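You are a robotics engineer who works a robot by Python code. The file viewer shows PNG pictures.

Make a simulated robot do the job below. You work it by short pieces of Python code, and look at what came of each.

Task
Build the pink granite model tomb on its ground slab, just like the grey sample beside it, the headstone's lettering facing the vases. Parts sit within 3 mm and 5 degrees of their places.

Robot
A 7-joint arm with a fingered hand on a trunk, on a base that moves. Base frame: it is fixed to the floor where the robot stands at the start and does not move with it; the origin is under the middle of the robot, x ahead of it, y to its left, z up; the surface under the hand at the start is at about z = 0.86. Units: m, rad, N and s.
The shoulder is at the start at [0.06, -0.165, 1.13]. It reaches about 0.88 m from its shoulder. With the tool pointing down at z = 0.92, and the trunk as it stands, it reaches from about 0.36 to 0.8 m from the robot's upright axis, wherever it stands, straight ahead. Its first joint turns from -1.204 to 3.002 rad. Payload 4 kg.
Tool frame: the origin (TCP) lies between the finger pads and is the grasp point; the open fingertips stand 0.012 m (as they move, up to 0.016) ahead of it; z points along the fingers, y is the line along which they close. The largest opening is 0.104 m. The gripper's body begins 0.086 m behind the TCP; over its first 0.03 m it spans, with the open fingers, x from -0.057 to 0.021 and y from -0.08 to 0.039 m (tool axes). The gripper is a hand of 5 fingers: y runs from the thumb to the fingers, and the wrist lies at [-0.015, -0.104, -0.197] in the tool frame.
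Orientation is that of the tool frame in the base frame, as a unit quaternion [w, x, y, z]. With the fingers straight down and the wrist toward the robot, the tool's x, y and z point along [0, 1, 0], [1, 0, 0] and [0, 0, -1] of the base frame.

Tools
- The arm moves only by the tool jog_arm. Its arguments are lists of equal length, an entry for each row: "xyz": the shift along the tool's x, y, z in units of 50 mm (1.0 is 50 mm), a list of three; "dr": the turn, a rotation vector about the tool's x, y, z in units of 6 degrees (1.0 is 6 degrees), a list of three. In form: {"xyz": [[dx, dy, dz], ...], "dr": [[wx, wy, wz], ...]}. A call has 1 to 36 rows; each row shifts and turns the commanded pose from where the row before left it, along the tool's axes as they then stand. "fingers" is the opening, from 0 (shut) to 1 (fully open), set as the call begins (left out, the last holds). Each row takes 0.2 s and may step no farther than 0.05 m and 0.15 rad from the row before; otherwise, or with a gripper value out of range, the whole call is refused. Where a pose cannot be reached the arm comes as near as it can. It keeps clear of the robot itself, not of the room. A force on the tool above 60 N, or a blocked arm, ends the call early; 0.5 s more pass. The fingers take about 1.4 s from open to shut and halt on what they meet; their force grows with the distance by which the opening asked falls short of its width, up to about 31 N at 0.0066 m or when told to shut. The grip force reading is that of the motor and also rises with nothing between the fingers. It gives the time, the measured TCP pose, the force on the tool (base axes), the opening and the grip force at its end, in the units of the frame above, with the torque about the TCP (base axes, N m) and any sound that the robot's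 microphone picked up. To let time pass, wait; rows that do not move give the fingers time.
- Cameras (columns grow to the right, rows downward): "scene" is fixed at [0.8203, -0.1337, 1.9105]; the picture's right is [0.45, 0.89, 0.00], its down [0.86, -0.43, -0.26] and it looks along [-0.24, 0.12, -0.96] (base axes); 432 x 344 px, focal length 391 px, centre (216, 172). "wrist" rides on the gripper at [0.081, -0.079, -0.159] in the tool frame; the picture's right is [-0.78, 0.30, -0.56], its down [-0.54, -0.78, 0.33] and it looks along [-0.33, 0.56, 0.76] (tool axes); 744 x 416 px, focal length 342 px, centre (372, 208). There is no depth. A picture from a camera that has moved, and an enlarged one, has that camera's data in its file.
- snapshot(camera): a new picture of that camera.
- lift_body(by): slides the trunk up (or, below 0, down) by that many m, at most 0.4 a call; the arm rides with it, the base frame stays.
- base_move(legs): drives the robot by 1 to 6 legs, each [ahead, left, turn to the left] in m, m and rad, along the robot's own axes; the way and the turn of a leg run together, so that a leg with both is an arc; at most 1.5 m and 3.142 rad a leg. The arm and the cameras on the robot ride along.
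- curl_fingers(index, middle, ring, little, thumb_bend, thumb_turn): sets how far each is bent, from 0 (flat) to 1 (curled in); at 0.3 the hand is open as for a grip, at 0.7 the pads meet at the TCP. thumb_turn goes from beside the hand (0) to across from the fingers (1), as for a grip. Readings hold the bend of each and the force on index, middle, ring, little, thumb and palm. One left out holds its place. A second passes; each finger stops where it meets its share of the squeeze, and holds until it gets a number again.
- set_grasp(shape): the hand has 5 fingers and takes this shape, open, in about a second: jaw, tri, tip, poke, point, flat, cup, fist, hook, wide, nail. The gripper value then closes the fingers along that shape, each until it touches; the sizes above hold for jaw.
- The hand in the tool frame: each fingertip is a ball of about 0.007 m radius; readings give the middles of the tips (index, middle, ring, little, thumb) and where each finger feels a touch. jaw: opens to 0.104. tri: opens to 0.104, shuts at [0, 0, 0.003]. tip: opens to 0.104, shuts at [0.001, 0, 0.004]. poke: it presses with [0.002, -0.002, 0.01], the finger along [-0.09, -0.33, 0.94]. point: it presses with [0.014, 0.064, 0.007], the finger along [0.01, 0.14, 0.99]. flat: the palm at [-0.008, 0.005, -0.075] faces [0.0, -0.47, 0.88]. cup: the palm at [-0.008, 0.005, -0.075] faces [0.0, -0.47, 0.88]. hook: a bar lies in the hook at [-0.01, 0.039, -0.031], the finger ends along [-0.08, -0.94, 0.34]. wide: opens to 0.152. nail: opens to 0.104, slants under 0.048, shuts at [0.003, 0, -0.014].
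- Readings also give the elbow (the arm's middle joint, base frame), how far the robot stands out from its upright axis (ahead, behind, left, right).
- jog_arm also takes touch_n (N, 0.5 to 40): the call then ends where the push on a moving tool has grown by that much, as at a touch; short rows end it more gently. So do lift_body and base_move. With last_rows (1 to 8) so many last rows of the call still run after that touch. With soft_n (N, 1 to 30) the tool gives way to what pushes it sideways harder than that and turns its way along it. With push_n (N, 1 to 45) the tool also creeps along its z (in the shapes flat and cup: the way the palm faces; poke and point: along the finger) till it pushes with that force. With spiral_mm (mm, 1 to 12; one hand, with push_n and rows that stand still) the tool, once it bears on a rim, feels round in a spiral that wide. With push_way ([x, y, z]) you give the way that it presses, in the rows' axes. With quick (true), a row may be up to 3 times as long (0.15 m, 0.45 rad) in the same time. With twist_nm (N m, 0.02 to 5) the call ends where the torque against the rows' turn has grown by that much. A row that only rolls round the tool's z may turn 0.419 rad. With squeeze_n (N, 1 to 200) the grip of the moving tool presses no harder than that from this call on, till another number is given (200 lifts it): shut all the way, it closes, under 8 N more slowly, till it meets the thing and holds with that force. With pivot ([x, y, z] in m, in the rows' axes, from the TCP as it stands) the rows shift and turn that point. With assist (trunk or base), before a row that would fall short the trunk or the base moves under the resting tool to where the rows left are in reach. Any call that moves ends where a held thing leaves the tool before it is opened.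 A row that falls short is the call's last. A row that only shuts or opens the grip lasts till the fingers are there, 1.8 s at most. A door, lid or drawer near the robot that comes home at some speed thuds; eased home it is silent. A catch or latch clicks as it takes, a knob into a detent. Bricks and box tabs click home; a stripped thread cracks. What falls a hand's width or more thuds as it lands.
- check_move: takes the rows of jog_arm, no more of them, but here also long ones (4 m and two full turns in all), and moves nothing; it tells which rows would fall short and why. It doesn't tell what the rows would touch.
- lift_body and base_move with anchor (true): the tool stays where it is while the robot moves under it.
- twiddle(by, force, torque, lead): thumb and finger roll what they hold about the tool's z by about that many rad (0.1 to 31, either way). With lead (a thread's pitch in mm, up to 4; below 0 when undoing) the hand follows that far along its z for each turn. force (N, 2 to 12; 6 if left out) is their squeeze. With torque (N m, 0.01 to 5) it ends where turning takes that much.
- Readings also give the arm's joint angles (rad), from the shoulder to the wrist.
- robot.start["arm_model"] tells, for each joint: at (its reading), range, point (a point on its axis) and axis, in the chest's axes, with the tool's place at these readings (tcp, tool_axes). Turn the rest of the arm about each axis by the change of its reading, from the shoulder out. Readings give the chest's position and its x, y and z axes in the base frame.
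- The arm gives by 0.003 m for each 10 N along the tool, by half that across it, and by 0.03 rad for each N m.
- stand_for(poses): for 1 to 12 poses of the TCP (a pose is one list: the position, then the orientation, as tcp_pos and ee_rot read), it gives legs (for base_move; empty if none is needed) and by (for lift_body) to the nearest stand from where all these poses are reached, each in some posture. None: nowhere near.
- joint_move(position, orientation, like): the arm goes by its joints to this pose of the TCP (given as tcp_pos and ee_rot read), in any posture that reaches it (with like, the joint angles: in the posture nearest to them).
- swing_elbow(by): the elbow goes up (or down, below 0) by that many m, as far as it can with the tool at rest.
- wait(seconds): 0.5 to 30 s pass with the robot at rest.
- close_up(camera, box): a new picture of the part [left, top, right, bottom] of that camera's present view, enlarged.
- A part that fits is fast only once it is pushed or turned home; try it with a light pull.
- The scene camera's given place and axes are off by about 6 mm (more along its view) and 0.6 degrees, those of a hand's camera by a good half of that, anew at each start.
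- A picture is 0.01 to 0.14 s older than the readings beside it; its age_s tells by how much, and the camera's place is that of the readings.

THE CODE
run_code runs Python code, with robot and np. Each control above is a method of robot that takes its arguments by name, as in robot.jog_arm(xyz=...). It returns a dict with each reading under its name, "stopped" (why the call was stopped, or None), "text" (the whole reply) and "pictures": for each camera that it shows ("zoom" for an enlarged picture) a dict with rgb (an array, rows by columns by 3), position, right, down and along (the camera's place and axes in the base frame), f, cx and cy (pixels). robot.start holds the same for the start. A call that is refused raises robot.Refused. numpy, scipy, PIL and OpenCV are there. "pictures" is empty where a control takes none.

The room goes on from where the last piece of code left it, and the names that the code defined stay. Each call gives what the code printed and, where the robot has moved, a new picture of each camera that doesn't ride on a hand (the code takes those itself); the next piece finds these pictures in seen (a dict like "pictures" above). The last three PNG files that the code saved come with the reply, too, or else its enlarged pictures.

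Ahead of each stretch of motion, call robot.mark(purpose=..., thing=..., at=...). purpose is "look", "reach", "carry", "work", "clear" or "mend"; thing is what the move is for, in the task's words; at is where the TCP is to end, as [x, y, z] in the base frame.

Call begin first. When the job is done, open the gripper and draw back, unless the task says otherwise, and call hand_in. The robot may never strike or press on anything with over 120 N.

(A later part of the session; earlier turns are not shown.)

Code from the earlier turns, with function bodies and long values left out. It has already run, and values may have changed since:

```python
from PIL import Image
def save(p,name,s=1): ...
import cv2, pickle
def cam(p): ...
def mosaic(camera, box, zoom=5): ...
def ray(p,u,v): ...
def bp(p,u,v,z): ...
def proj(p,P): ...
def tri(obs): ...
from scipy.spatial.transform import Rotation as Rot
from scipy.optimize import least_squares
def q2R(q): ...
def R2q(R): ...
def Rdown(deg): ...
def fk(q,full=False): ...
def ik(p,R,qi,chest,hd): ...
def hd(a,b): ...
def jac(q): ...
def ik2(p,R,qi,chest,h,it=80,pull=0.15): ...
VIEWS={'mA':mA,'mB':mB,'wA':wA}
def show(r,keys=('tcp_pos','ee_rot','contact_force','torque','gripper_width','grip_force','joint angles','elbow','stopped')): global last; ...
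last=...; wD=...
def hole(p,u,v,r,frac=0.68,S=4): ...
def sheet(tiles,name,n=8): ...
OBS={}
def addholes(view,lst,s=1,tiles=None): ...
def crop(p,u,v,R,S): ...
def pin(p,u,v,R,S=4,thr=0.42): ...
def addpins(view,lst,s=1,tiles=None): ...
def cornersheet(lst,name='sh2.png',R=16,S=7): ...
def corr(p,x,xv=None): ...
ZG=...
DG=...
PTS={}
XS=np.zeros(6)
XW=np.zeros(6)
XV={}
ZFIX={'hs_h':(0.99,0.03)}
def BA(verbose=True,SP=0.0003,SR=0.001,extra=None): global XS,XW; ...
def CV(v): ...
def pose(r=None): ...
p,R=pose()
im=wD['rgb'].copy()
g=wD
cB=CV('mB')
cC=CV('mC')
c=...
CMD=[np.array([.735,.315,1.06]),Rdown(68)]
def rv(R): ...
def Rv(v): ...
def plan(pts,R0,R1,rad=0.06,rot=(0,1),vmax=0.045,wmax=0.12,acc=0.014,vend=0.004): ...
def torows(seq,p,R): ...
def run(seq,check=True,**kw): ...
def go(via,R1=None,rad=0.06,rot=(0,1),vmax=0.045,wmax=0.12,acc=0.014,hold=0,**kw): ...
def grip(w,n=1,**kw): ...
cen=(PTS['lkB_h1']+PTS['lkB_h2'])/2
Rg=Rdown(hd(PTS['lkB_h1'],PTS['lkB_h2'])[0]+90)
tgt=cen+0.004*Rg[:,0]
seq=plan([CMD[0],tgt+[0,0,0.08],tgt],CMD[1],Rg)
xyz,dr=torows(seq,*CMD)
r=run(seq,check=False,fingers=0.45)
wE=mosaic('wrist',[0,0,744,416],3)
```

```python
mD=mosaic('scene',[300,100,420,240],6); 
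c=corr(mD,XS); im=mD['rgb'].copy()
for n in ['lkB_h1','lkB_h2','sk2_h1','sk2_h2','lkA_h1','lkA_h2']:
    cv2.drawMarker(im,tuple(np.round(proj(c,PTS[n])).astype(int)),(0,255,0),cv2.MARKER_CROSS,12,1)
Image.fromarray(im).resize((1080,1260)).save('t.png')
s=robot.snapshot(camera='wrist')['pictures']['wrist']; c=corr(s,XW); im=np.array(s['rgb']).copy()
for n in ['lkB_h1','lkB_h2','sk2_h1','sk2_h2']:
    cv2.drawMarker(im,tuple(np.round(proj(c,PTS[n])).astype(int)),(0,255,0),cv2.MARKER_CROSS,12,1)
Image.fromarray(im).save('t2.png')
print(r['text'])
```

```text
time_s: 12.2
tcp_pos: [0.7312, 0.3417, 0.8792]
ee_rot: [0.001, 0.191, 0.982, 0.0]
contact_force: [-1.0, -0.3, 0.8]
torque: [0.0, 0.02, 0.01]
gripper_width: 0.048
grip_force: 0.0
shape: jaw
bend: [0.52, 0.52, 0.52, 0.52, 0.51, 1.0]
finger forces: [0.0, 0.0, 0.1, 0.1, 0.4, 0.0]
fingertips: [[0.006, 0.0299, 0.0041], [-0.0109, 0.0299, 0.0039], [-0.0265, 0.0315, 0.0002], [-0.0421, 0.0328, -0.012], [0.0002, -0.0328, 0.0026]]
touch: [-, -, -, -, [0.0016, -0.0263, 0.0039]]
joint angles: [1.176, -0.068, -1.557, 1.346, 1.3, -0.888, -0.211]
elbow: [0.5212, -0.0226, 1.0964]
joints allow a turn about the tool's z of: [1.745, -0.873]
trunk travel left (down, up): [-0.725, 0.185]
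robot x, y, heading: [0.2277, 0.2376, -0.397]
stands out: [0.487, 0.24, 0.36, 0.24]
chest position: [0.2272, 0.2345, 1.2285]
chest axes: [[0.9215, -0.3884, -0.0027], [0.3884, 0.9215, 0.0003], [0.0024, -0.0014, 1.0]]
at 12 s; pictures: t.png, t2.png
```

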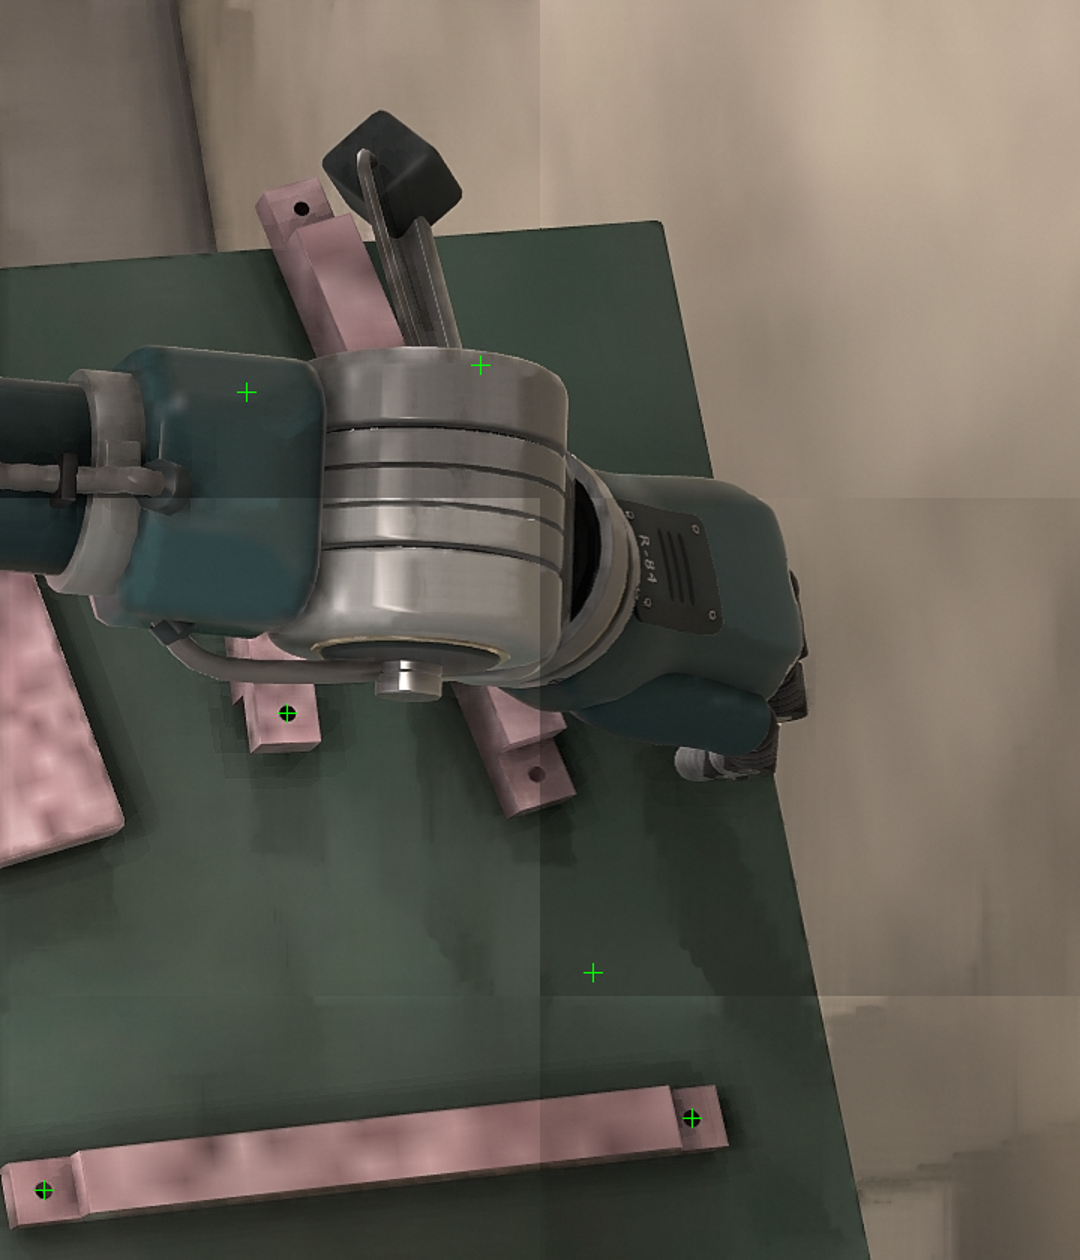

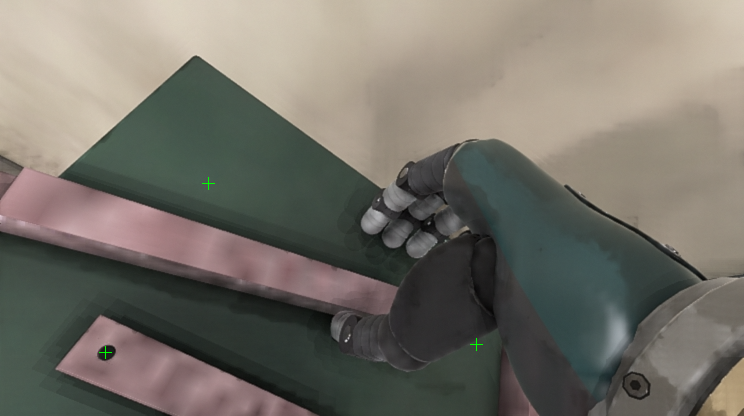

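```python
c=corr(mD,XS)
def hpt(p,c,u,v,r,z):
    a,b,ax,t=hole(p,u,v,r); return bp(c,a,b,z)
h1=hpt(mD,c,301/1.5,208/1.5,5,PTS['lkB_h1'][2]); h2=hpt(mD,c,537/1.5,774/1.5,5.5,PTS['lkB_h1'][2])
print(h1,h2,hd(h1,h2)); cen=(h1+h2)/2
Rg=Rdown(hd(h1,h2)[0]+90); tgt=cen+0.004*Rg[:,0]; tgt[2]=0.879
p,R=pose(); print('target',tgt,'in tool',R.T@(tgt-p))
print('TCP now in kerb frame',Rg.T@(p-cen))
for n in ['sk2_h1','sk2_h2']: print(n,Rg.T@(PTS[n]-tgt))
full=mosaic('scene',[0,120,432,344],3); c=corr(full,XS); im=full['rgb'].copy()
for n,X in PTS.items(): cv2.drawMarker(im,tuple(np.round(proj(c,X)).astype(int)),(0,255,0),cv2.MARKER_CROSS,8,1)
Image.fromarray(im).save('t.png')
```

```text
[0.5754 0.3542 0.8723] [0.7653 0.322  0.8723] (np.float64(-9.62416747302635), np.float64(0.19266474588993268))
target [0.6664 0.3388 0.879 ] in tool [ 0.059  -0.027   0.0001]
TCP now in kerb frame [-0.0594  0.0137 -0.0069]
sk2_h1 [ 0.0366 -0.0437 -0.0054]
sk2_h2 [-0.0626 -0.0694 -0.0054]
at 12 s; pictures: t.png
```

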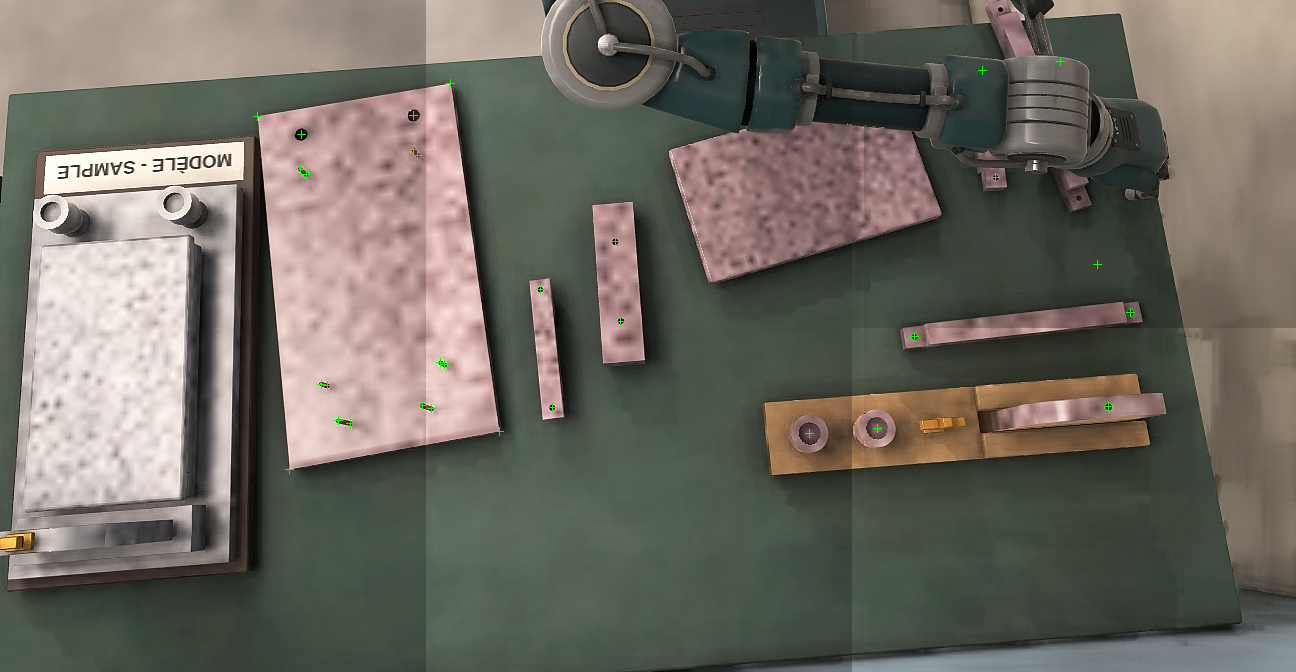

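```python
def boxedges(x0,x1,y0,y1,z0,z1):
    V=np.array([[x,y,z] for x in(x0,x1) for y in(y0,y1) for z in(z0,z1)])
    return [(V[i],V[j]) for i in range(8) for j in range(i+1,8) if bin(i^j).count('1')==1]
def draw(im,c,edges,p,R,col=(0,255,0),s=1):
    for a,b in edges:
        A,B=proj(c,p+R@a),proj(c,p+R@b)
        A=(A+.5)*s-.5;B=(B+.5)*s-.5
        cv2.line(im,tuple(np.round(A*16).astype(int)),tuple(np.round(B*16).astype(int)),col,1,cv2.LINE_AA,4)
def Rz(deg): return Rot.from_euler('z',deg,degrees=True).as_matrix()
# part frames: origin at the middle of the underside, x along, z up
LK=boxedges(-.1054,.1054,-.009,.009,0,.012)+boxedges(-.0870,.0870,-.009,.009,.012,.024)
SK=boxedges(-.0602,.0602,-.009,.009,.012,.024)+boxedges(-.0418,.0418,-.009,.009,0,.012)
ZT=0.8602
c=CV('wE'); im=wE['rgb'].copy()
draw(im,c,LK,np.r_[cen[:2],ZT],Rz(hd(h1,h2)[0]))
cs=(PTS['sk2_h1']+PTS['sk2_h2'])/2
draw(im,c,SK,np.r_[cs[:2],ZT],Rz(hd(PTS['sk2_h1'],PTS['sk2_h2'])[0]))
for t in last['fingertips']:
    X=p+R@np.array(t); uv=proj(c,X); rr=0.007*c['f']/((X-c['position'])@c['along'])
    cv2.circle(im,tuple(np.round(uv).astype(int)),int(rr),(255,255,0),1)
Image.fromarray(im[430:1248,0:1400]).save('t.png')
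```

```text
at 12 s; pictures: t.png
```

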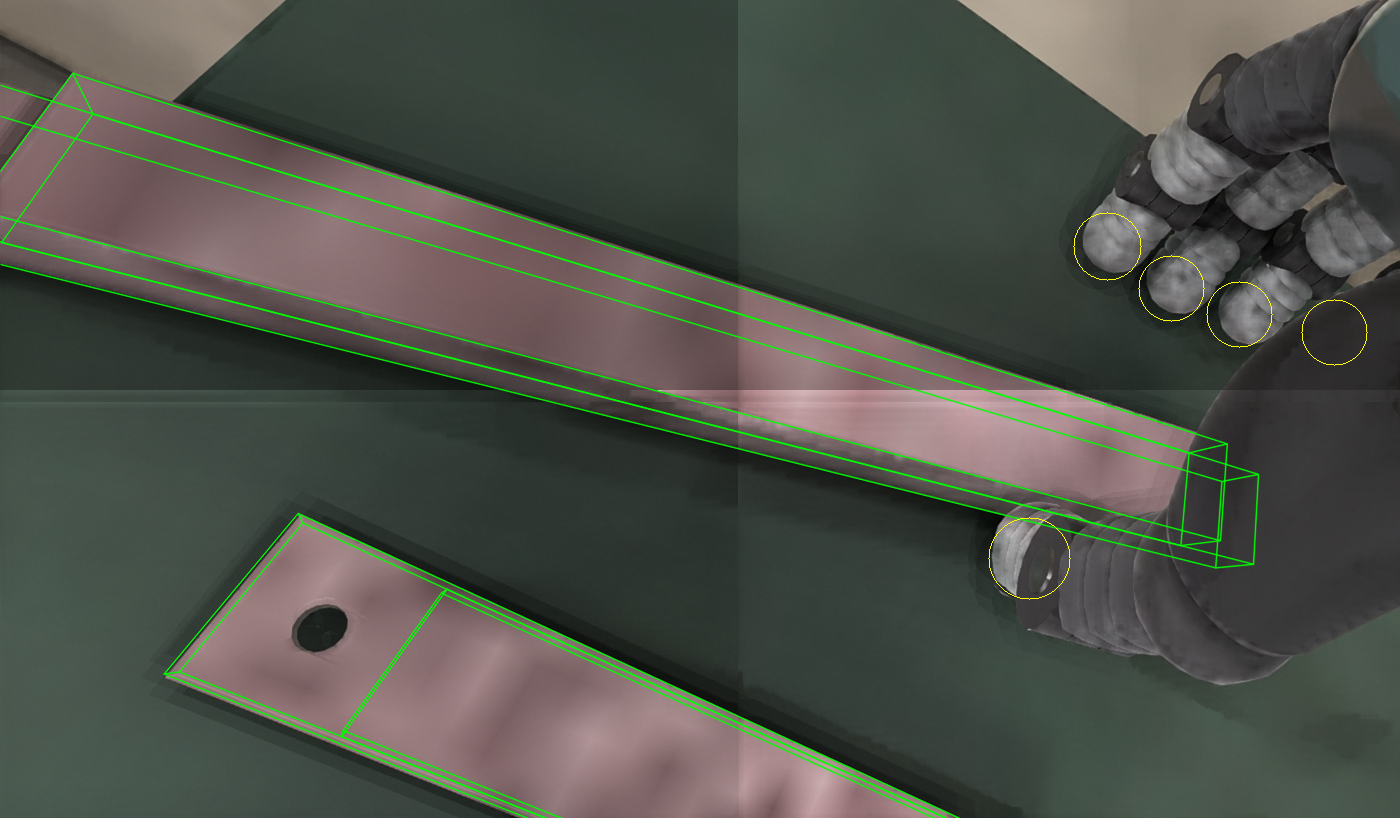

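```python
def run(seq,check=True,**kw):
    xyz,dr=torows(seq,*CMD)
    if check:
        c=robot.check_move(xyz=xyz,dr=dr)['text']
        if not c.startswith('every row is in reach'): print('CHECK:',c); raise RuntimeError('check')
    r=robot.jog_arm(xyz=xyz,dr=dr,**kw); CMD[0],CMD[1]=seq[-1]
    show(r); p,R=pose(r); print('rows',len(seq),'t',r['time_s'],'err mm',((p-CMD[0])*1000).round(1),'mrad',(rv(R@CMD[1].T)*1000).round(1))
    if r['stopped']: CMD[0],CMD[1]=p,R
    return r
robot.mark(purpose='mend',thing='long kerb',at=tgt.tolist())
via=cen+Rg@np.array([-0.045,0.004,0]); via[2]=0.880
r=go([via,tgt+0.004*Rg[:,1]],Rg,rad=0.012,rot=(0,0.8),vmax=0.02,acc=0.008)
print(r['finger forces'])
s=mosaic('wrist',[0,100,500,416],3); c=corr(s,XW); im=s['rgb'].copy()
draw(im,c,LK,np.r_[cen[:2],ZT],Rz(hd(h1,h2)[0])); draw(im,c,SK,np.r_[cs[:2],ZT],Rz(hd(PTS['sk2_h1'],PTS['sk2_h2'])[0]))
Image.fromarray(im).save('t.png'); VIEWS['wF']=s
```

```text
tcp_pos [0.6681, 0.3429, 0.8813]; ee_rot [0.002, 0.084, 0.996, -0.001]; contact_force [0.1, -0.3, 0.5]; torque [-0.01, -0.03, -0.01]; gripper_width 0.046; grip_force 0.1; joint angles [1.164, 0.002, -1.583, 1.531, 1.356, -0.925, -0.333]; elbow [0.5101, -0.0437, 1.0974]; stopped None; 
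rows 5 t 13.9 err mm [1.  0.2 2.3] mrad [-2.3 -3.8 -0.3]
[0.0, 0.0, 0.0, 0.1, 0.0, 0.0]
at 14 s; pictures: scene, t.png
```

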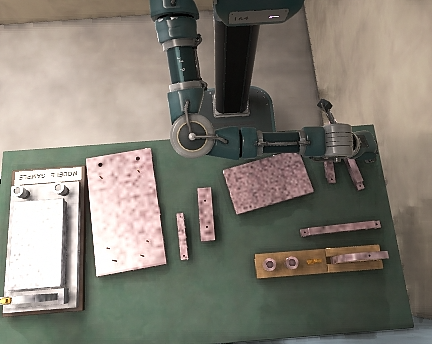

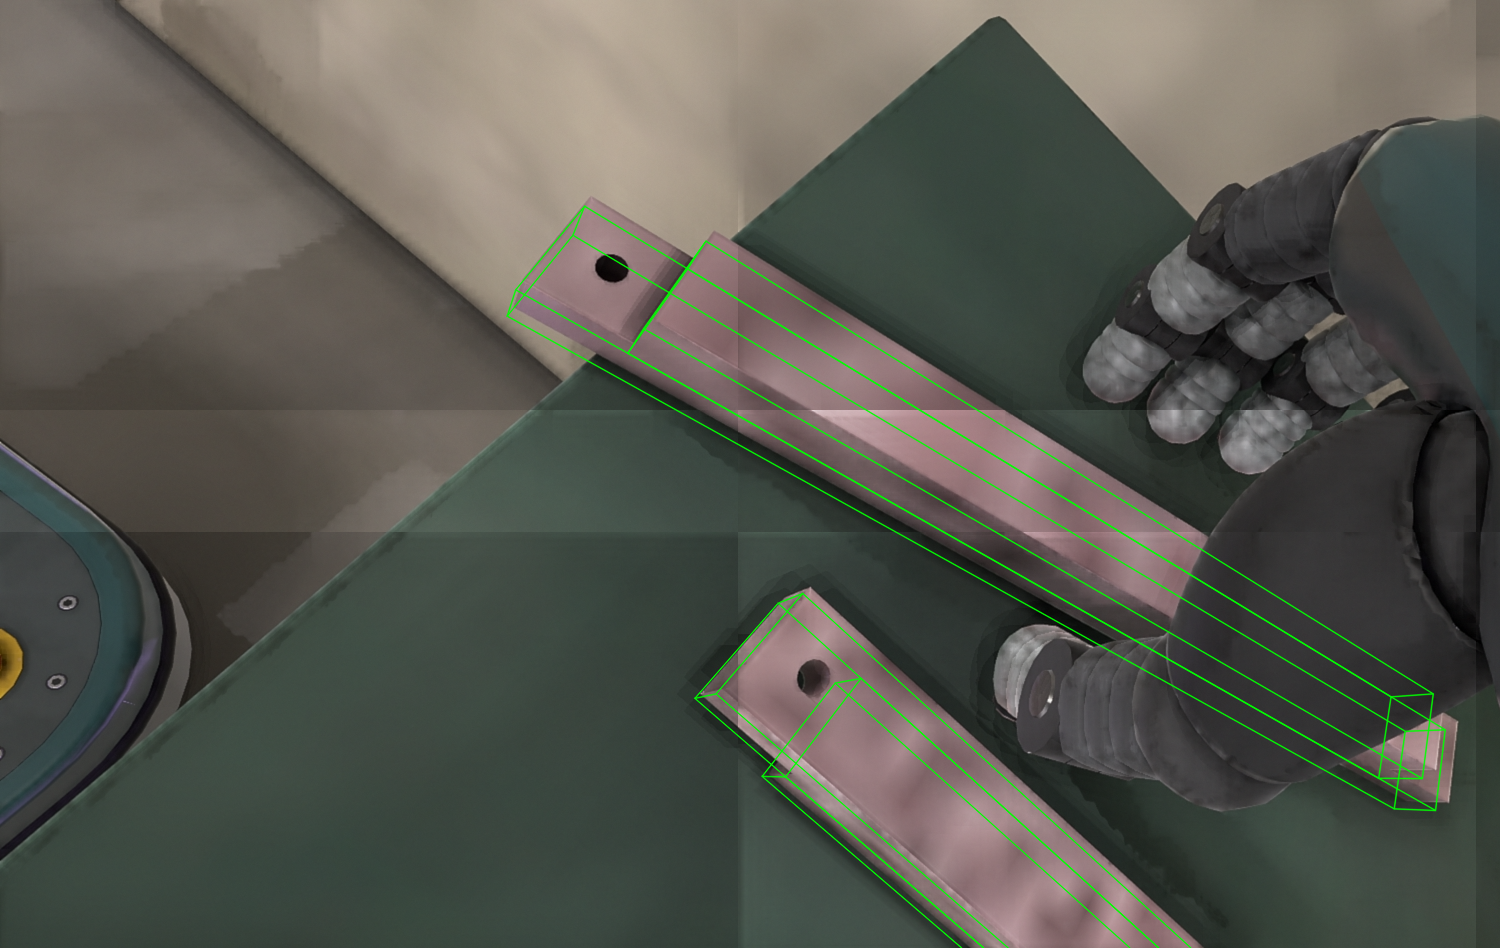

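```python
rr=robot.snapshot(camera='wrist'); print(rr['text']); s2=rr['pictures']['wrist']
print(s['position'],s['along'],s['right'],s['age_s']); print(s2['position'],s2['along'],s2['right'],s2['age_s'])
s=mosaic('wrist',[0,100,500,416],3); c=corr(s,XW); im=s['rgb'].copy()
draw(im,c,LK,np.r_[cen[:2],ZT],Rz(hd(h1,h2)[0])); draw(im,c,SK,np.r_[cs[:2],ZT],Rz(hd(PTS['sk2_h1'],PTS['sk2_h2'])[0]))
Image.fromarray(im).save('t.png'); VIEWS['wF']=s
```

```text
taken
[0.5734 0.2799 1.0412] [ 0.4255  0.4895 -0.7611] [0.8123 0.1641 0.5597] 0.024
[0.5734 0.2799 1.0412] [ 0.4255  0.4895 -0.7611] [0.8123 0.1641 0.5597] 0.024
at 14 s; pictures: t.png
```

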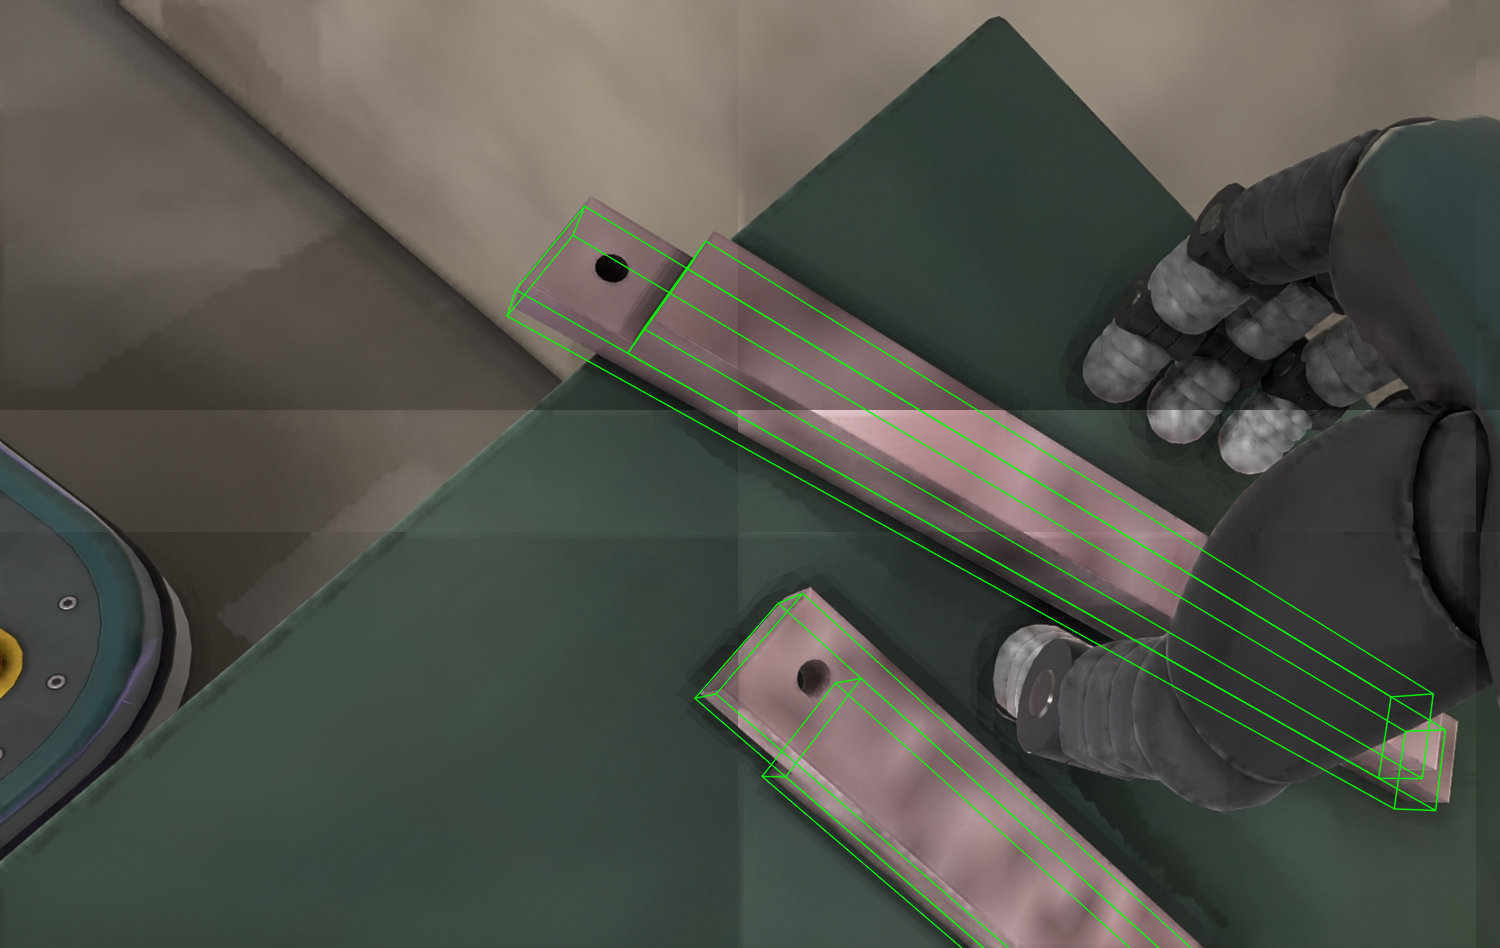

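```python
TP={'wA':([0.6091,-0.1415,1.0904],[-0.001,0.707,0.707,0.0]),'wB':([0.7317,-0.1318,1.0903],[-0.002,0.833,0.554,-0.001]),'wC':([0.7323,-0.1334,1.1895],[-0.001,0.833,0.554,0.0]),'wD':([0.7352,0.315,1.0605],[0.002,0.191,0.982,0.001]),'wE':([0.7312,0.3417,0.8792],[0.001,0.191,0.982,0.0]),'wF':([0.6681,0.3429,0.8813],[0.002,0.084,0.996,-0.001])}
Ms=[];ts=[]
for v,(p_,q_) in TP.items():
    g=VIEWS[v]; Rg_=np.stack([g['right'],g['down'],g['along']],1); R_=q2R(q_); Ms.append(R_.T@Rg_); ts.append(R_.T@(g['position']-p_)); print(v,ts[-1],(rv(Ms[0].T@Ms[-1])*1000).round(1))
MR=Rot.from_matrix(np.array(Ms)).mean().as_matrix(); MT=np.mean(ts,0); print(MR,MT)
def camat(view,p,R):
    Rc_=R@MR; return dict(view,position=p+R@MT,right=Rc_[:,0],down=Rc_[:,1],along=Rc_[:,2])
a=hole(s,611,268,15); b=hole(s,813,678,17)
for nm,c in [('read',corr(s,XW)),('cmd',corr(camat(s,*CMD),XW))]:
    print(nm,proj(c,h1)-a[:2],proj(c,PTS['sk2_h1'])-b[:2])
```

```text
wA [ 0.0805 -0.0787 -0.1594] [ 0. -0. -0.]
wB [ 0.0817 -0.0785 -0.1597] [ 2.1 -0.7  3.4]
wC [ 0.0825 -0.079  -0.1599] [ 1.9 -1.3  1.5]
wD [ 0.0817 -0.0777 -0.1589] [-0.9 -3.6  2.4]
wE [ 0.0814 -0.0784 -0.1586] [2.  0.6 3. ]
wF [ 0.0821 -0.0782 -0.1601] [ 0.5 -0.5 -0. ]
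[[-0.7767 -0.5341 -0.3338]
 [ 0.2958 -0.7772  0.5553]
 [-0.5561  0.3326  0.7617]] [ 0.0817 -0.0784 -0.1594]
read [-6.5739  9.9451] [-7.1255  4.3398]
cmd [1.9139 4.5148] [5.107  1.5904]
at 14 s; pictures: none, as the robot has not moved
```

```python
robot.mark(purpose='reach',thing='long kerb',at=tgt.tolist())
seq=[(tgt+0.002*Rg[:,1],Rg),(tgt,Rg),(tgt,Rg),(tgt,Rg),(tgt,Rg)]
r=run(seq,fingers=0.09); print(r['text'])
s=mosaic('wrist',[100,100,520,416],3); c=corr(s,XW); im=s['rgb'].copy()
draw(im,c,LK,np.r_[cen[:2],ZT],Rz(hd(h1,h2)[0])); draw(im,c,SK,np.r_[cs[:2],ZT],Rz(hd(PTS['sk2_h1'],PTS['sk2_h2'])[0]))
Image.fromarray(im).save('t.png'); VIEWS['wG']=s
```

```text
tcp_pos [0.6669, 0.3376, 0.8801]; ee_rot [0.001, 0.084, 0.996, -0.001]; contact_force [0.4, -0.1, 1.0]; torque [-0.03, 0.05, 0.02]; gripper_width 0.0128; grip_force 20.3; joint angles [1.162, 0.012, -1.583, 1.538, 1.36, -0.925, -0.339]; elbow [0.5106, -0.0452, 1.095]; stopped None; 
rows 5 t 15.3 err mm [ 0.5 -1.2  1.1] mrad [-2.2 -1.8 -0.3]
time_s: 15.3
tcp_pos: [0.6669, 0.3376, 0.8801]
ee_rot: [0.001, 0.084, 0.996, -0.001]
contact_force: [0.4, -0.1, 1.0]
mean force: [0.01, 0.1, 0.39]
torque: [-0.03, 0.05, 0.02]
gripper_width: 0.0128
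grip_force: 20.3
shape: jaw
bend: [0.65, 0.66, 0.66, 0.69, 0.64, 1.0]
finger forces: [13.3, 5.2, 2.1, 0.1, 20.6, 0.0]
fingertips: [[0.0078, 0.0137, 0.0038], [-0.0107, 0.013, 0.0045], [-0.0273, 0.0128, 0.0001], [-0.0429, 0.0102, -0.0127], [0.0007, -0.0142, 0.0016]]
touch: [[0.0071, 0.0103, 0.004], [-0.011, 0.0085, 0.0027], [-0.0285, 0.007, -0.0001], -, [0.0006, -0.0087, 0.0026]]
joint angles: [1.162, 0.012, -1.583, 1.538, 1.36, -0.925, -0.339]
elbow: [0.5106, -0.0452, 1.095]
joints allow a turn about the tool's z of: [2.094, -1.222]
trunk travel left (down, up): [-0.725, 0.185]
robot x, y, heading: [0.2277, 0.2376, -0.395]
stands out: [0.457, 0.24, 0.323, 0.24]
chest position: [0.2272, 0.2341, 1.232]
chest axes: [[0.9215, -0.3883, -0.0027], [0.3883, 0.9215, 0.0003], [0.0024, -0.0013, 1.0]]
at 15 s; pictures: scene, t.png
```

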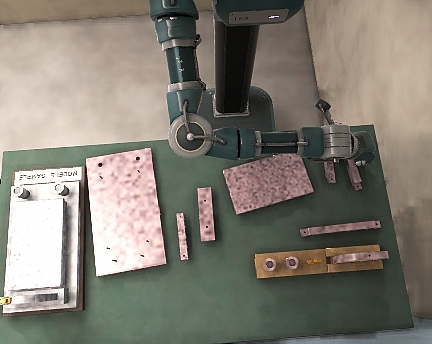

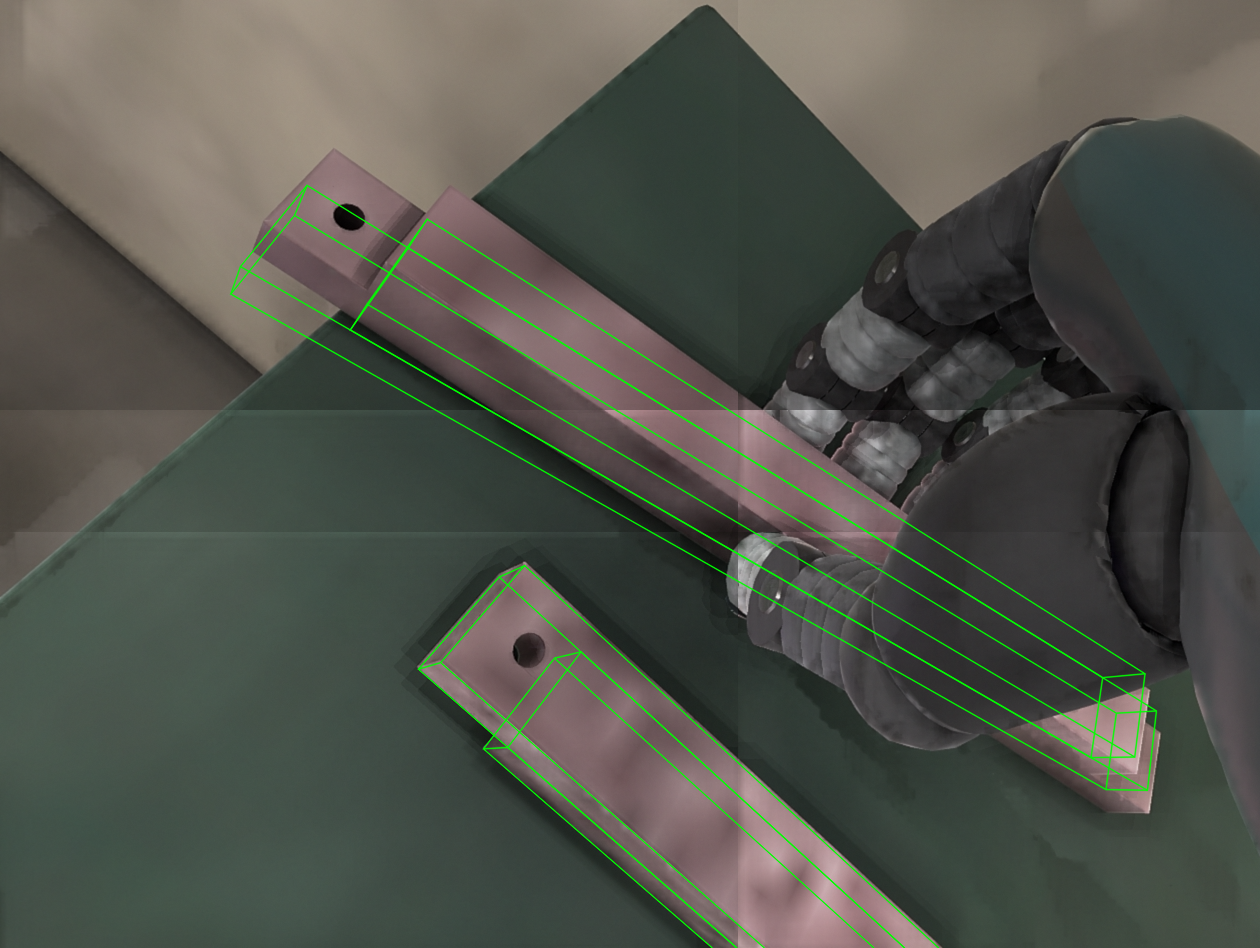

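```python
def mosaic(camera,box,zoom=5):
    W_,H_=(432,344) if camera=='scene' else (744,416)
    tw,th=W_/zoom,H_/zoom
    base=robot.snapshot(camera=camera)['pictures'][camera]
    l,t,r_,b=box
    out=np.zeros((int((b-t)*zoom),int((r_-l)*zoom),3),np.float32)
    f=base['f']*zoom; cx=(base['cx']-l)*zoom; cy=(base['cy']-t)*zoom
    ref=cv2.warpAffine(np.asarray(base['rgb']).astype(np.float32),np.array([[zoom,0,-l*zoom+(zoom-1)/2],[0,zoom,-t*zoom+(zoom-1)/2]],float),(out.shape[1],out.shape[0]),flags=cv2.INTER_LINEAR,borderMode=cv2.BORDER_REPLICATE)
    ref=cv2.GaussianBlur(ref,(0,0),3); wsum=np.zeros(out.shape[:2],np.float32)
    nx=max(1,int(np.ceil((r_-l-6)/(tw-6)))); ny=max(1,int(np.ceil((b-t-6)/(th-6))))
    for y0 in (np.linspace(t,b-th,ny) if ny>1 else [min(t,H_-th)]):
        for x0 in (np.linspace(l,r_-tw,nx) if nx>1 else [min(l,W_-tw)]):
            z=robot.close_up(camera=camera,box=[float(x0),float(y0),float(x0+tw),float(y0+th)])['pictures']['zoom']
            s=f/z['f']
            M=np.array([[s,0,cx-s*z['cx']+0.5*(s-1)],[0,s,cy-s*z['cy']+0.5*(s-1)]])
            im=cv2.warpAffine(np.asarray(z['rgb']).astype(np.float32),M,(out.shape[1],out.shape[0]),flags=cv2.INTER_CUBIC,borderMode=cv2.BORDER_REPLICATE)
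            h_,w_=z['rgb'].shape[:2]; wy=np.minimum(np.arange(h_)+1,h_-np.arange(h_)); wx=np.minimum(np.arange(w_)+1,w_-np.arange(w_))
            wt=(np.minimum(wy,30)[:,None]*np.minimum(wx,30)[None,:]).astype(np.float32)**2
            m=cv2.warpAffine(wt,M,(out.shape[1],out.shape[0]),flags=cv2.INTER_NEAREST)
            k=m>0; g=ref[k].mean(0)/im[k].mean(0); im=im*g
            out+=im*m[...,None]; wsum+=m
    out=np.clip(out/np.maximum(wsum,1e-6)[...,None],0,255).astype(np.uint8)
    p=dict(base); p.update(rgb=out,f=f,cx=cx,cy=cy)
    return p
from matplotlib.path import Path as MPath
class Prism:
    # outline in x-z (counter-clockwise), pulled along y by +-hw
    def __init__(s,prof,hw,step=0.002,smooth=()):
        s.prof=np.array(prof,float); s.hw=hw; s.path=MPath(s.prof); n=len(prof); P=[];Tn=[];N1=[];N2=[]; s.edges=[]
        def add(a,b,n1,n2):
            s.edges.append((a,b)); L=np.linalg.norm(b-a); k=max(1,int(L/step))
            for t in (np.arange(k)+.5)/k:
                if k>3 and min(t,1-t)*L<0.0012: continue
                P.append(a+(b-a)*t);Tn.append((b-a)/L);N1.append(n1);N2.append(n2)
        fn=[]
        for i in range(n):
            d=s.prof[(i+1)%n]-s.prof[i]; d/=np.linalg.norm(d); fn.append(np.array([d[1],0,-d[0]]))
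        for i in range(n):
            a,b=s.prof[i],s.prof[(i+1)%n]
            for sg in(-1,1): add(np.array([a[0],sg*hw,a[1]]),np.array([b[0],sg*hw,b[1]]),fn[i],np.array([0,sg,0.]))
            if i not in smooth: add(np.array([a[0],-hw,a[1]]),np.array([a[0],hw,a[1]]),fn[i-1],fn[i])
        s.P,s.T,s.N1,s.N2=map(np.array,(P,Tn,N1,N2))
    def vis(s,o):
        d=o-s.P; d/=np.linalg.norm(d,axis=1)[:,None]
        f1=(d*s.N1).sum(1)>0.02; f2=(d*s.N2).sum(1)>0.02; v=f1|f2
        for t in np.r_[0.0006,np.arange(0.002,0.05,0.002)]:
            Q=s.P+d*t; v&=~((np.abs(Q[:,1])<s.hw-1e-5)&s.path.contains_points(Q[:,[0,2]],radius=-1e-5))
        return v,f1^f2
def lap(L,l,up):
    if not up: return [(-L,0),(L,0),(L,.012),(l,.012),(l,.024),(-l,.024),(-l,.012),(-L,.012)]
    return [(-l,0),(l,0),(l,.012),(L,.012),(L,.024),(-L,.024),(-L,.012),(-l,.012)]
MLK=Prism(lap(.1054,.0870,False),.009); MSK=Prism(lap(.0602,.0418,True),.009)
def edgemeas(c,M,p,R,rng_,sil_only=False,thr=4,pink=True):
    v,sil=M.vis(R.T@(c['position']-p))
    if sil_only: v=v&sil
    idx=np.nonzero(v)[0]; X=M.P[idx]@R.T+p; uv=proj(c,X); tv=proj(c,X+M.T[idx]@R.T*1e-4)-uv; tv/=np.linalg.norm(tv,axis=1)[:,None]; nv=np.c_[-tv[:,1],tv[:,0]]
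    if 'sm' not in c: c['sm']=cv2.GaussianBlur(c['rgb'].astype(np.float32),(0,0),0.9)
    im=c['sm']; H_,W_=im.shape[:2]; t=np.arange(-rng_-4,rng_+4.01,0.5); out=[]
    for i,a,n,tt,si in zip(idx,uv,nv,tv,sil[idx]):
        if not(rng_+6<a[0]<W_-rng_-6 and rng_+6<a[1]<H_-rng_-6): continue
        Q=a+t[None,:,None]*n+np.array([-2,0,2])[:,None,None]*tt
        pr=cv2.remap(im,Q[...,0].astype(np.float32),Q[...,1].astype(np.float32),cv2.INTER_LINEAR).mean(0)
        g=np.linalg.norm(np.gradient(pr,0.5,axis=0),axis=1); gg=g[8:-8]*np.exp(-0.5*(t[8:-8]/(rng_*1.0))**2); k=np.argmax(gg)+8
        if g[k]<thr or k<=8 or k>=len(t)-9: continue
        den=g[k-1]-2*g[k]+g[k+1]; dk=0.5*(g[k-1]-g[k+1])/den if den<0 else 0
        pk=[(x[0]-x[1])/(x[0]+5)>0.07 and x[0]>35 for x in(pr[k-7],pr[k+7])]
        if pink and not(any(pk) if si else all(pk)): continue
        out.append((i,*(a+n*(t[k]+0.5*np.clip(dk,-1,1))),*n,(1.0 if si else 0.5)*min(1,g[k]/12)))
    return np.array(out).reshape(-1,6)
def fitpart(cs,M,p,R,points=(),ranges=(12,6,3,3),prior=(0.01,0.1),show_=None,sil_only=False,pink=True):
    p0,R0=p.copy(),R.copy()
    def solve(E):
        def f(x):
            pp=p0+x[:3]; RR=Rv(x[3:])@R0; res=[x[:3]/prior[0],x[3:]/prior[1]]
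            for c,e in E:
                if len(e): res.append(((proj(c,M.P[e[:,0].astype(int)]@RR.T+pp)-e[:,1:3])*e[:,3:5]).sum(1)*e[:,5]/1.5)
            for c,X,u,v,sg in points: res.append((proj(c,pp+RR@np.array(X))-[u,v])/sg)
            return np.concatenate(res)
        return least_squares(f,np.r_[p-p0,rv(R@R0.T)],x_scale=0.001,loss='soft_l1' if not E else 'cauchy',f_scale=1.0)
    if points: s=solve([]); p=p0+s.x[:3]; R=Rv(s.x[3:])@R0
    E=[]
    for g in ranges:
        E=[(c,edgemeas(c,M,p,R,g,sil_only,pink=pink)) for c in cs]; s=solve(E); p=p0+s.x[:3]; R=Rv(s.x[3:])@R0
    sd=np.sqrt(np.diag(np.linalg.inv(s.jac.T@s.jac)))
    print('fit',p,'ypr',Rot.from_matrix(R).as_euler('ZYX',degrees=True).round(2),'n',[len(e) for c,e in E],'sd',(sd*1000).round(2),'pts',[(proj(c,p+R@np.array(X))-[u,v]).round(1).tolist() for c,X,u,v,sg in points])
    if show_:
        for j,(c,nm) in enumerate(zip(cs,show_)):
            im=c['rgb'].copy(); v,_=M.vis(R.T@(c['position']-p))
            for a in proj(c,M.P[v]@R.T+p): cv2.circle(im,tuple(np.round(a*16).astype(int)),20,(0,255,0),-1,cv2.LINE_AA,4)
            Image.fromarray(im).save(nm)
    return p,R
s=mosaic('wrist',[100,100,520,416],3); VIEWS['wG']=s; c=corr(s,XW)
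# camera pose from the short kerb, which has not moved
a=hole(s,349,217,15)
kp,kR=fitpart([c],MLK,np.r_[cen[:2],ZT],Rz(hd(h1,h2)[0]),points=[(c,[-.0964,0,.012],a[0],a[1],0.4),(c,[-.1054,.009,.012],334,149,2),(c,[.1054,-.009,0],1106,812,3),(c,[.087,-.009,.024],1137,772,3)],show_=['t.png'])
def toolfrom(view):
    Rg_=np.stack([view['right'],view['down'],view['along']],1); uu,_,vt=np.linalg.svd(Rg_); R_=uu@vt@MR.T; return view['position']-R_@MT,R_
tp,tR=toolfrom(s); HOLD=(tR.T@(kp-tp),tR.T@kR); print(HOLD)
```

```text
Traceback (most recent call last):
  File "code23", line 26, in <module>
    from matplotlib.path import Path as MPath
ModuleNotFoundError: No module named 'matplotlib'
at 15 s; pictures: none, as the robot has not moved
```

```python
def inpoly(prof,Q):
    ins=np.zeros(len(Q),bool); n=len(prof)
    for i in range(n):
        a,b=prof[i],prof[(i+1)%n]
        if a[1]!=b[1]: ins^=((a[1]>Q[:,1])!=(b[1]>Q[:,1]))&(Q[:,0]<(b[0]-a[0])*(Q[:,1]-a[1])/(b[1]-a[1])+a[0])
    return ins
class Prism:
    def __init__(s,prof,hw,step=0.002,smooth=()):
        s.prof=np.array(prof,float); s.hw=hw; n=len(prof); P=[];Tn=[];N1=[];N2=[]; s.edges=[]
        def add(a,b,n1,n2):
            s.edges.append((a,b)); L=np.linalg.norm(b-a); k=max(1,int(L/step))
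            for t in (np.arange(k)+.5)/k:
                if k>3 and min(t,1-t)*L<0.0010: continue
                P.append(a+(b-a)*t);Tn.append((b-a)/L);N1.append(n1);N2.append(n2)
        fn=[]
        for i in range(n):
            d=s.prof[(i+1)%n]-s.prof[i]; d/=np.linalg.norm(d); fn.append(np.array([d[1],0,-d[0]]))
        for i in range(n):
            a,b=s.prof[i],s.prof[(i+1)%n]
            for sg in(-1,1): add(np.array([a[0],sg*hw,a[1]]),np.array([b[0],sg*hw,b[1]]),fn[i],np.array([0,sg,0.]))
            if i not in smooth: add(np.array([a[0],-hw,a[1]]),np.array([a[0],hw,a[1]]),fn[i-1],fn[i])
        s.P,s.T,s.N1,s.N2=map(np.array,(P,Tn,N1,N2))
    def vis(s,o):
        d=o-s.P; d/=np.linalg.norm(d,axis=1)[:,None]
        f1=(d*s.N1).sum(1)>0.02; f2=(d*s.N2).sum(1)>0.02; v=f1|f2
        for t in np.r_[0.0006,np.arange(0.002,0.05,0.002)]:
            Q=s.P+d*t; v&=~((np.abs(Q[:,1])<s.hw-1e-5)&inpoly(s.prof,Q[:,[0,2]]))
        return v,f1^f2
def lap(L,l,up):
    if not up: return [(-L,0),(L,0),(L,.012),(l,.012),(l,.024),(-l,.024),(-l,.012),(-L,.012)]
    return [(-l,0),(l,0),(l,.012),(L,.012),(L,.024),(-L,.024),(-L,.012),(-l,.012)]
MLK=Prism(lap(.1054,.0870,False),.009); MSK=Prism(lap(.0602,.0418,True),.009)
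def edgemeas(c,M,p,R,rng_,sil_only=False,thr=4,pink=True):
    v,sil=M.vis(R.T@(c['position']-p))
    if sil_only: v=v&sil
    idx=np.nonzero(v)[0]; X=M.P[idx]@R.T+p; uv=proj(c,X); tv=proj(c,X+M.T[idx]@R.T*1e-4)-uv; tv/=np.linalg.norm(tv,axis=1)[:,None]; nv=np.c_[-tv[:,1],tv[:,0]]
    if 'sm' not in c: c['sm']=cv2.GaussianBlur(c['rgb'].astype(np.float32),(0,0),0.9)
    im=c['sm']; H_,W_=im.shape[:2]; t=np.arange(-rng_-4,rng_+4.01,0.5); out=[]
    for i,a,n,tt,si in zip(idx,uv,nv,tv,sil[idx]):
        if not(rng_+6<a[0]<W_-rng_-6 and rng_+6<a[1]<H_-rng_-6): continue
        Q=a+t[None,:,None]*n+np.array([-2,0,2])[:,None,None]*tt
        pr=cv2.remap(im,Q[...,0].astype(np.float32),Q[...,1].astype(np.float32),cv2.INTER_LINEAR).mean(0)
        g=np.linalg.norm(np.gradient(pr,0.5,axis=0),axis=1); gg=g[8:-8]*np.exp(-0.5*(t[8:-8]/(rng_*1.0))**2); k=np.argmax(gg)+8
        if g[k]<thr or k<=8 or k>=len(t)-9: continue
        den=g[k-1]-2*g[k]+g[k+1]; dk=0.5*(g[k-1]-g[k+1])/den if den<0 else 0
        pk=[(x[0]-x[1])/(x[0]+5)>0.07 and x[0]>35 for x in(pr[k-7],pr[k+7])]
        if pink and not(any(pk) if si else all(pk)): continue
        out.append((i,*(a+n*(t[k]+0.5*np.clip(dk,-1,1))),*n,(1.0 if si else 0.5)*min(1,g[k]/12)))
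    return np.array(out).reshape(-1,6)
def fitpart(cs,M,p,R,points=(),ranges=(12,6,3,3),prior=(0.01,0.1),show_=None,sil_only=False,pink=True):
    p0,R0=p.copy(),R.copy()
    def solve(E):
        def f(x):
            pp=p0+x[:3]; RR=Rv(x[3:])@R0; res=[x[:3]/prior[0],x[3:]/prior[1]]
            for c,e in E:
                if len(e): res.append(((proj(c,M.P[e[:,0].astype(int)]@RR.T+pp)-e[:,1:3])*e[:,3:5]).sum(1)*e[:,5]/1.5)
            for c,X,u,v,sg in points: res.append((proj(c,pp+RR@np.array(X))-[u,v])/sg)
            return np.concatenate(res)
        return least_squares(f,np.r_[p-p0,rv(R@R0.T)],x_scale=0.001,loss='linear' if not E else 'cauchy',f_scale=1.0)
    if points: s=solve([]); p=p0+s.x[:3]; R=Rv(s.x[3:])@R0
    E=[]
    for g in ranges:
        E=[(c,edgemeas(c,M,p,R,g,sil_only,pink=pink)) for c in cs]; s=solve(E); p=p0+s.x[:3]; R=Rv(s.x[3:])@R0
    sd=np.sqrt(np.diag(np.linalg.inv(s.jac.T@s.jac)))
    print('fit',p,'ypr',Rot.from_matrix(R).as_euler('ZYX',degrees=True).round(2),'n',[len(e) for c,e in E],'sd',(sd*1000).round(2),'pts',[(proj(c,p+R@np.array(X))-[u,v]).round(1).tolist() for c,X,u,v,sg in points])
    if show_:
        for j,(c,nm) in enumerate(zip(cs,show_)):
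            im=c['rgb'].copy(); v,_=M.vis(R.T@(c['position']-p))
            for a in proj(c,M.P[v]@R.T+p): cv2.circle(im,tuple(np.round(a*16).astype(int)),20,(0,255,0),-1,cv2.LINE_AA,4)
            Image.fromarray(im).save(nm)
    return p,R
s=mosaic('wrist',[100,100,520,416],3); VIEWS['wG']=s; c=corr(s,XW)
a=hole(s,349,217,15)
kp,kR=fitpart([c],MLK,np.r_[cen[:2],ZT],Rz(hd(h1,h2)[0]),points=[(c,[-.0964,0,.012],a[0],a[1],0.4),(c,[-.1054,.009,.012],334,149,2),(c,[.1054,-.009,0],1106,812,3),(c,[.087,-.009,.024],1137,772,3)],show_=['t.png'])
def toolfrom(view):
    Rg_=np.stack([view['right'],view['down'],view['along']],1); uu,_,vt=np.linalg.svd(Rg_); R_=uu@vt@MR.T; return view['position']-R_@MT,R_
tp,tR=toolfrom(s); HOLD=(tR.T@(kp-tp),tR.T@kR); print(HOLD)
```

```text
fit [0.6695 0.3389 0.8629] ypr [-13.07   0.07  -0.98] n [257] sd [0.04 0.08 0.16 3.44 1.75 1.03] pts [[0.1, -0.1], [-0.9, -2.0], [0.4, 0.1], [0.3, 1.8]]
(array([-0.0031,  0.0009,  0.0176]), array([[-0.9981, -0.061 , -0.0044],
       [-0.061 ,  0.998 ,  0.0162],
       [ 0.0034,  0.0165, -0.9999]]))
at 15 s; pictures: t.png
```

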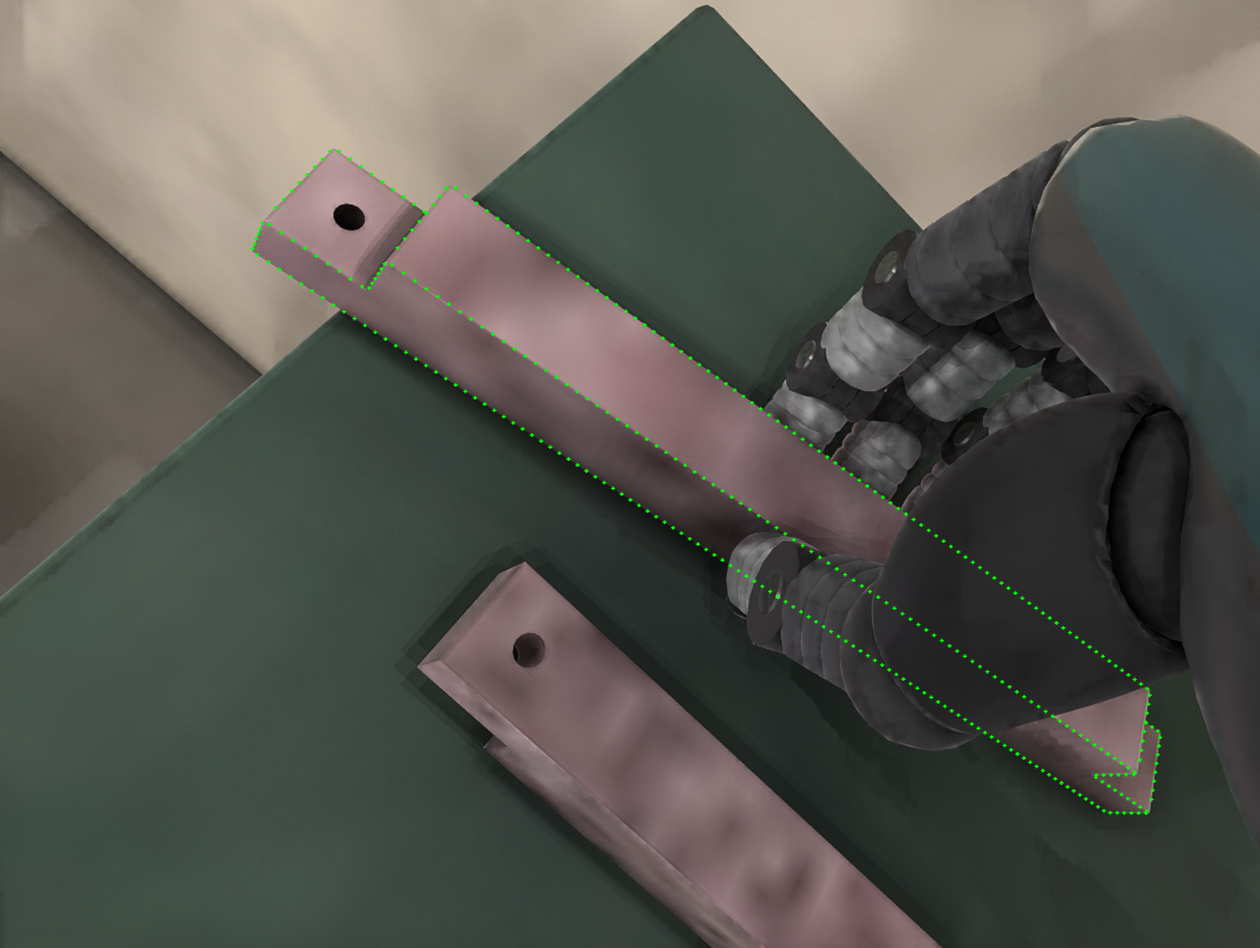

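```python
cA=CV('mA'); print('sample plinth',bp(cA,205,920,0.919))
def toolfor(pd,Rd,H,level=False):
    R_=Rd@H[1].T
    if level: R_=Rdown(np.degrees(np.arctan2(R_[1,1],R_[0,1])))
    return pd-R_@H[0],R_
SY=hd(PTS['pNRb'],PTS['pFRb'])[0]; ZS=PTS['pNRb'][2]
seat=(PTS['pNRb']+PTS['pFRb'])/2
hp,hR=toolfor(seat+[0,0,0.032],Rz(SY),HOLD,True); print(hp)
robot.mark(purpose='carry',thing='long kerb',at=(hp-[0,0,0.032]).tolist())
r=go([np.r_[CMD[0][:2],0.975],np.r_[hp[:2],0.975],hp],hR,rad=[0.07,0.04],rot=(0.1,0.9),hold=1)
print(r['finger forces'],r['chest position'])
s=mosaic('wrist',[0,0,560,416],3); VIEWS['wH']=s; save(s,'t.png',0.9)
m=mosaic('scene',[60,140,200,282],6); save(m,'t2.png',1.3)
```

```text
sample plinth [ 0.6536 -0.5503  0.919 ]
[ 0.5209 -0.3245  0.9265]
tcp_pos [0.5221, -0.3259, 0.925]; ee_rot [-0.001, 0.115, 0.993, 0.003]; contact_force [-0.7, 0.1, -2.6]; torque [-0.02, -0.02, 0.02]; gripper_width 0.0119; grip_force 9.3; joint angles [1.124, 1.143, -1.222, 1.131, 2.063, -1.588, -1.813]; elbow [0.2324, -0.2739, 1.1662]; stopped None; 
rows 21 t 20.7 err mm [ 1.2 -1.4 -1.5] mrad [ 6.2  1.3 -4.6]
[5.3, 2.7, 0.7, 0.0, 8.6, 0.0] [0.2249, 0.2296, 1.2316]
at 21 s; pictures: scene, t.png, t2.png
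```

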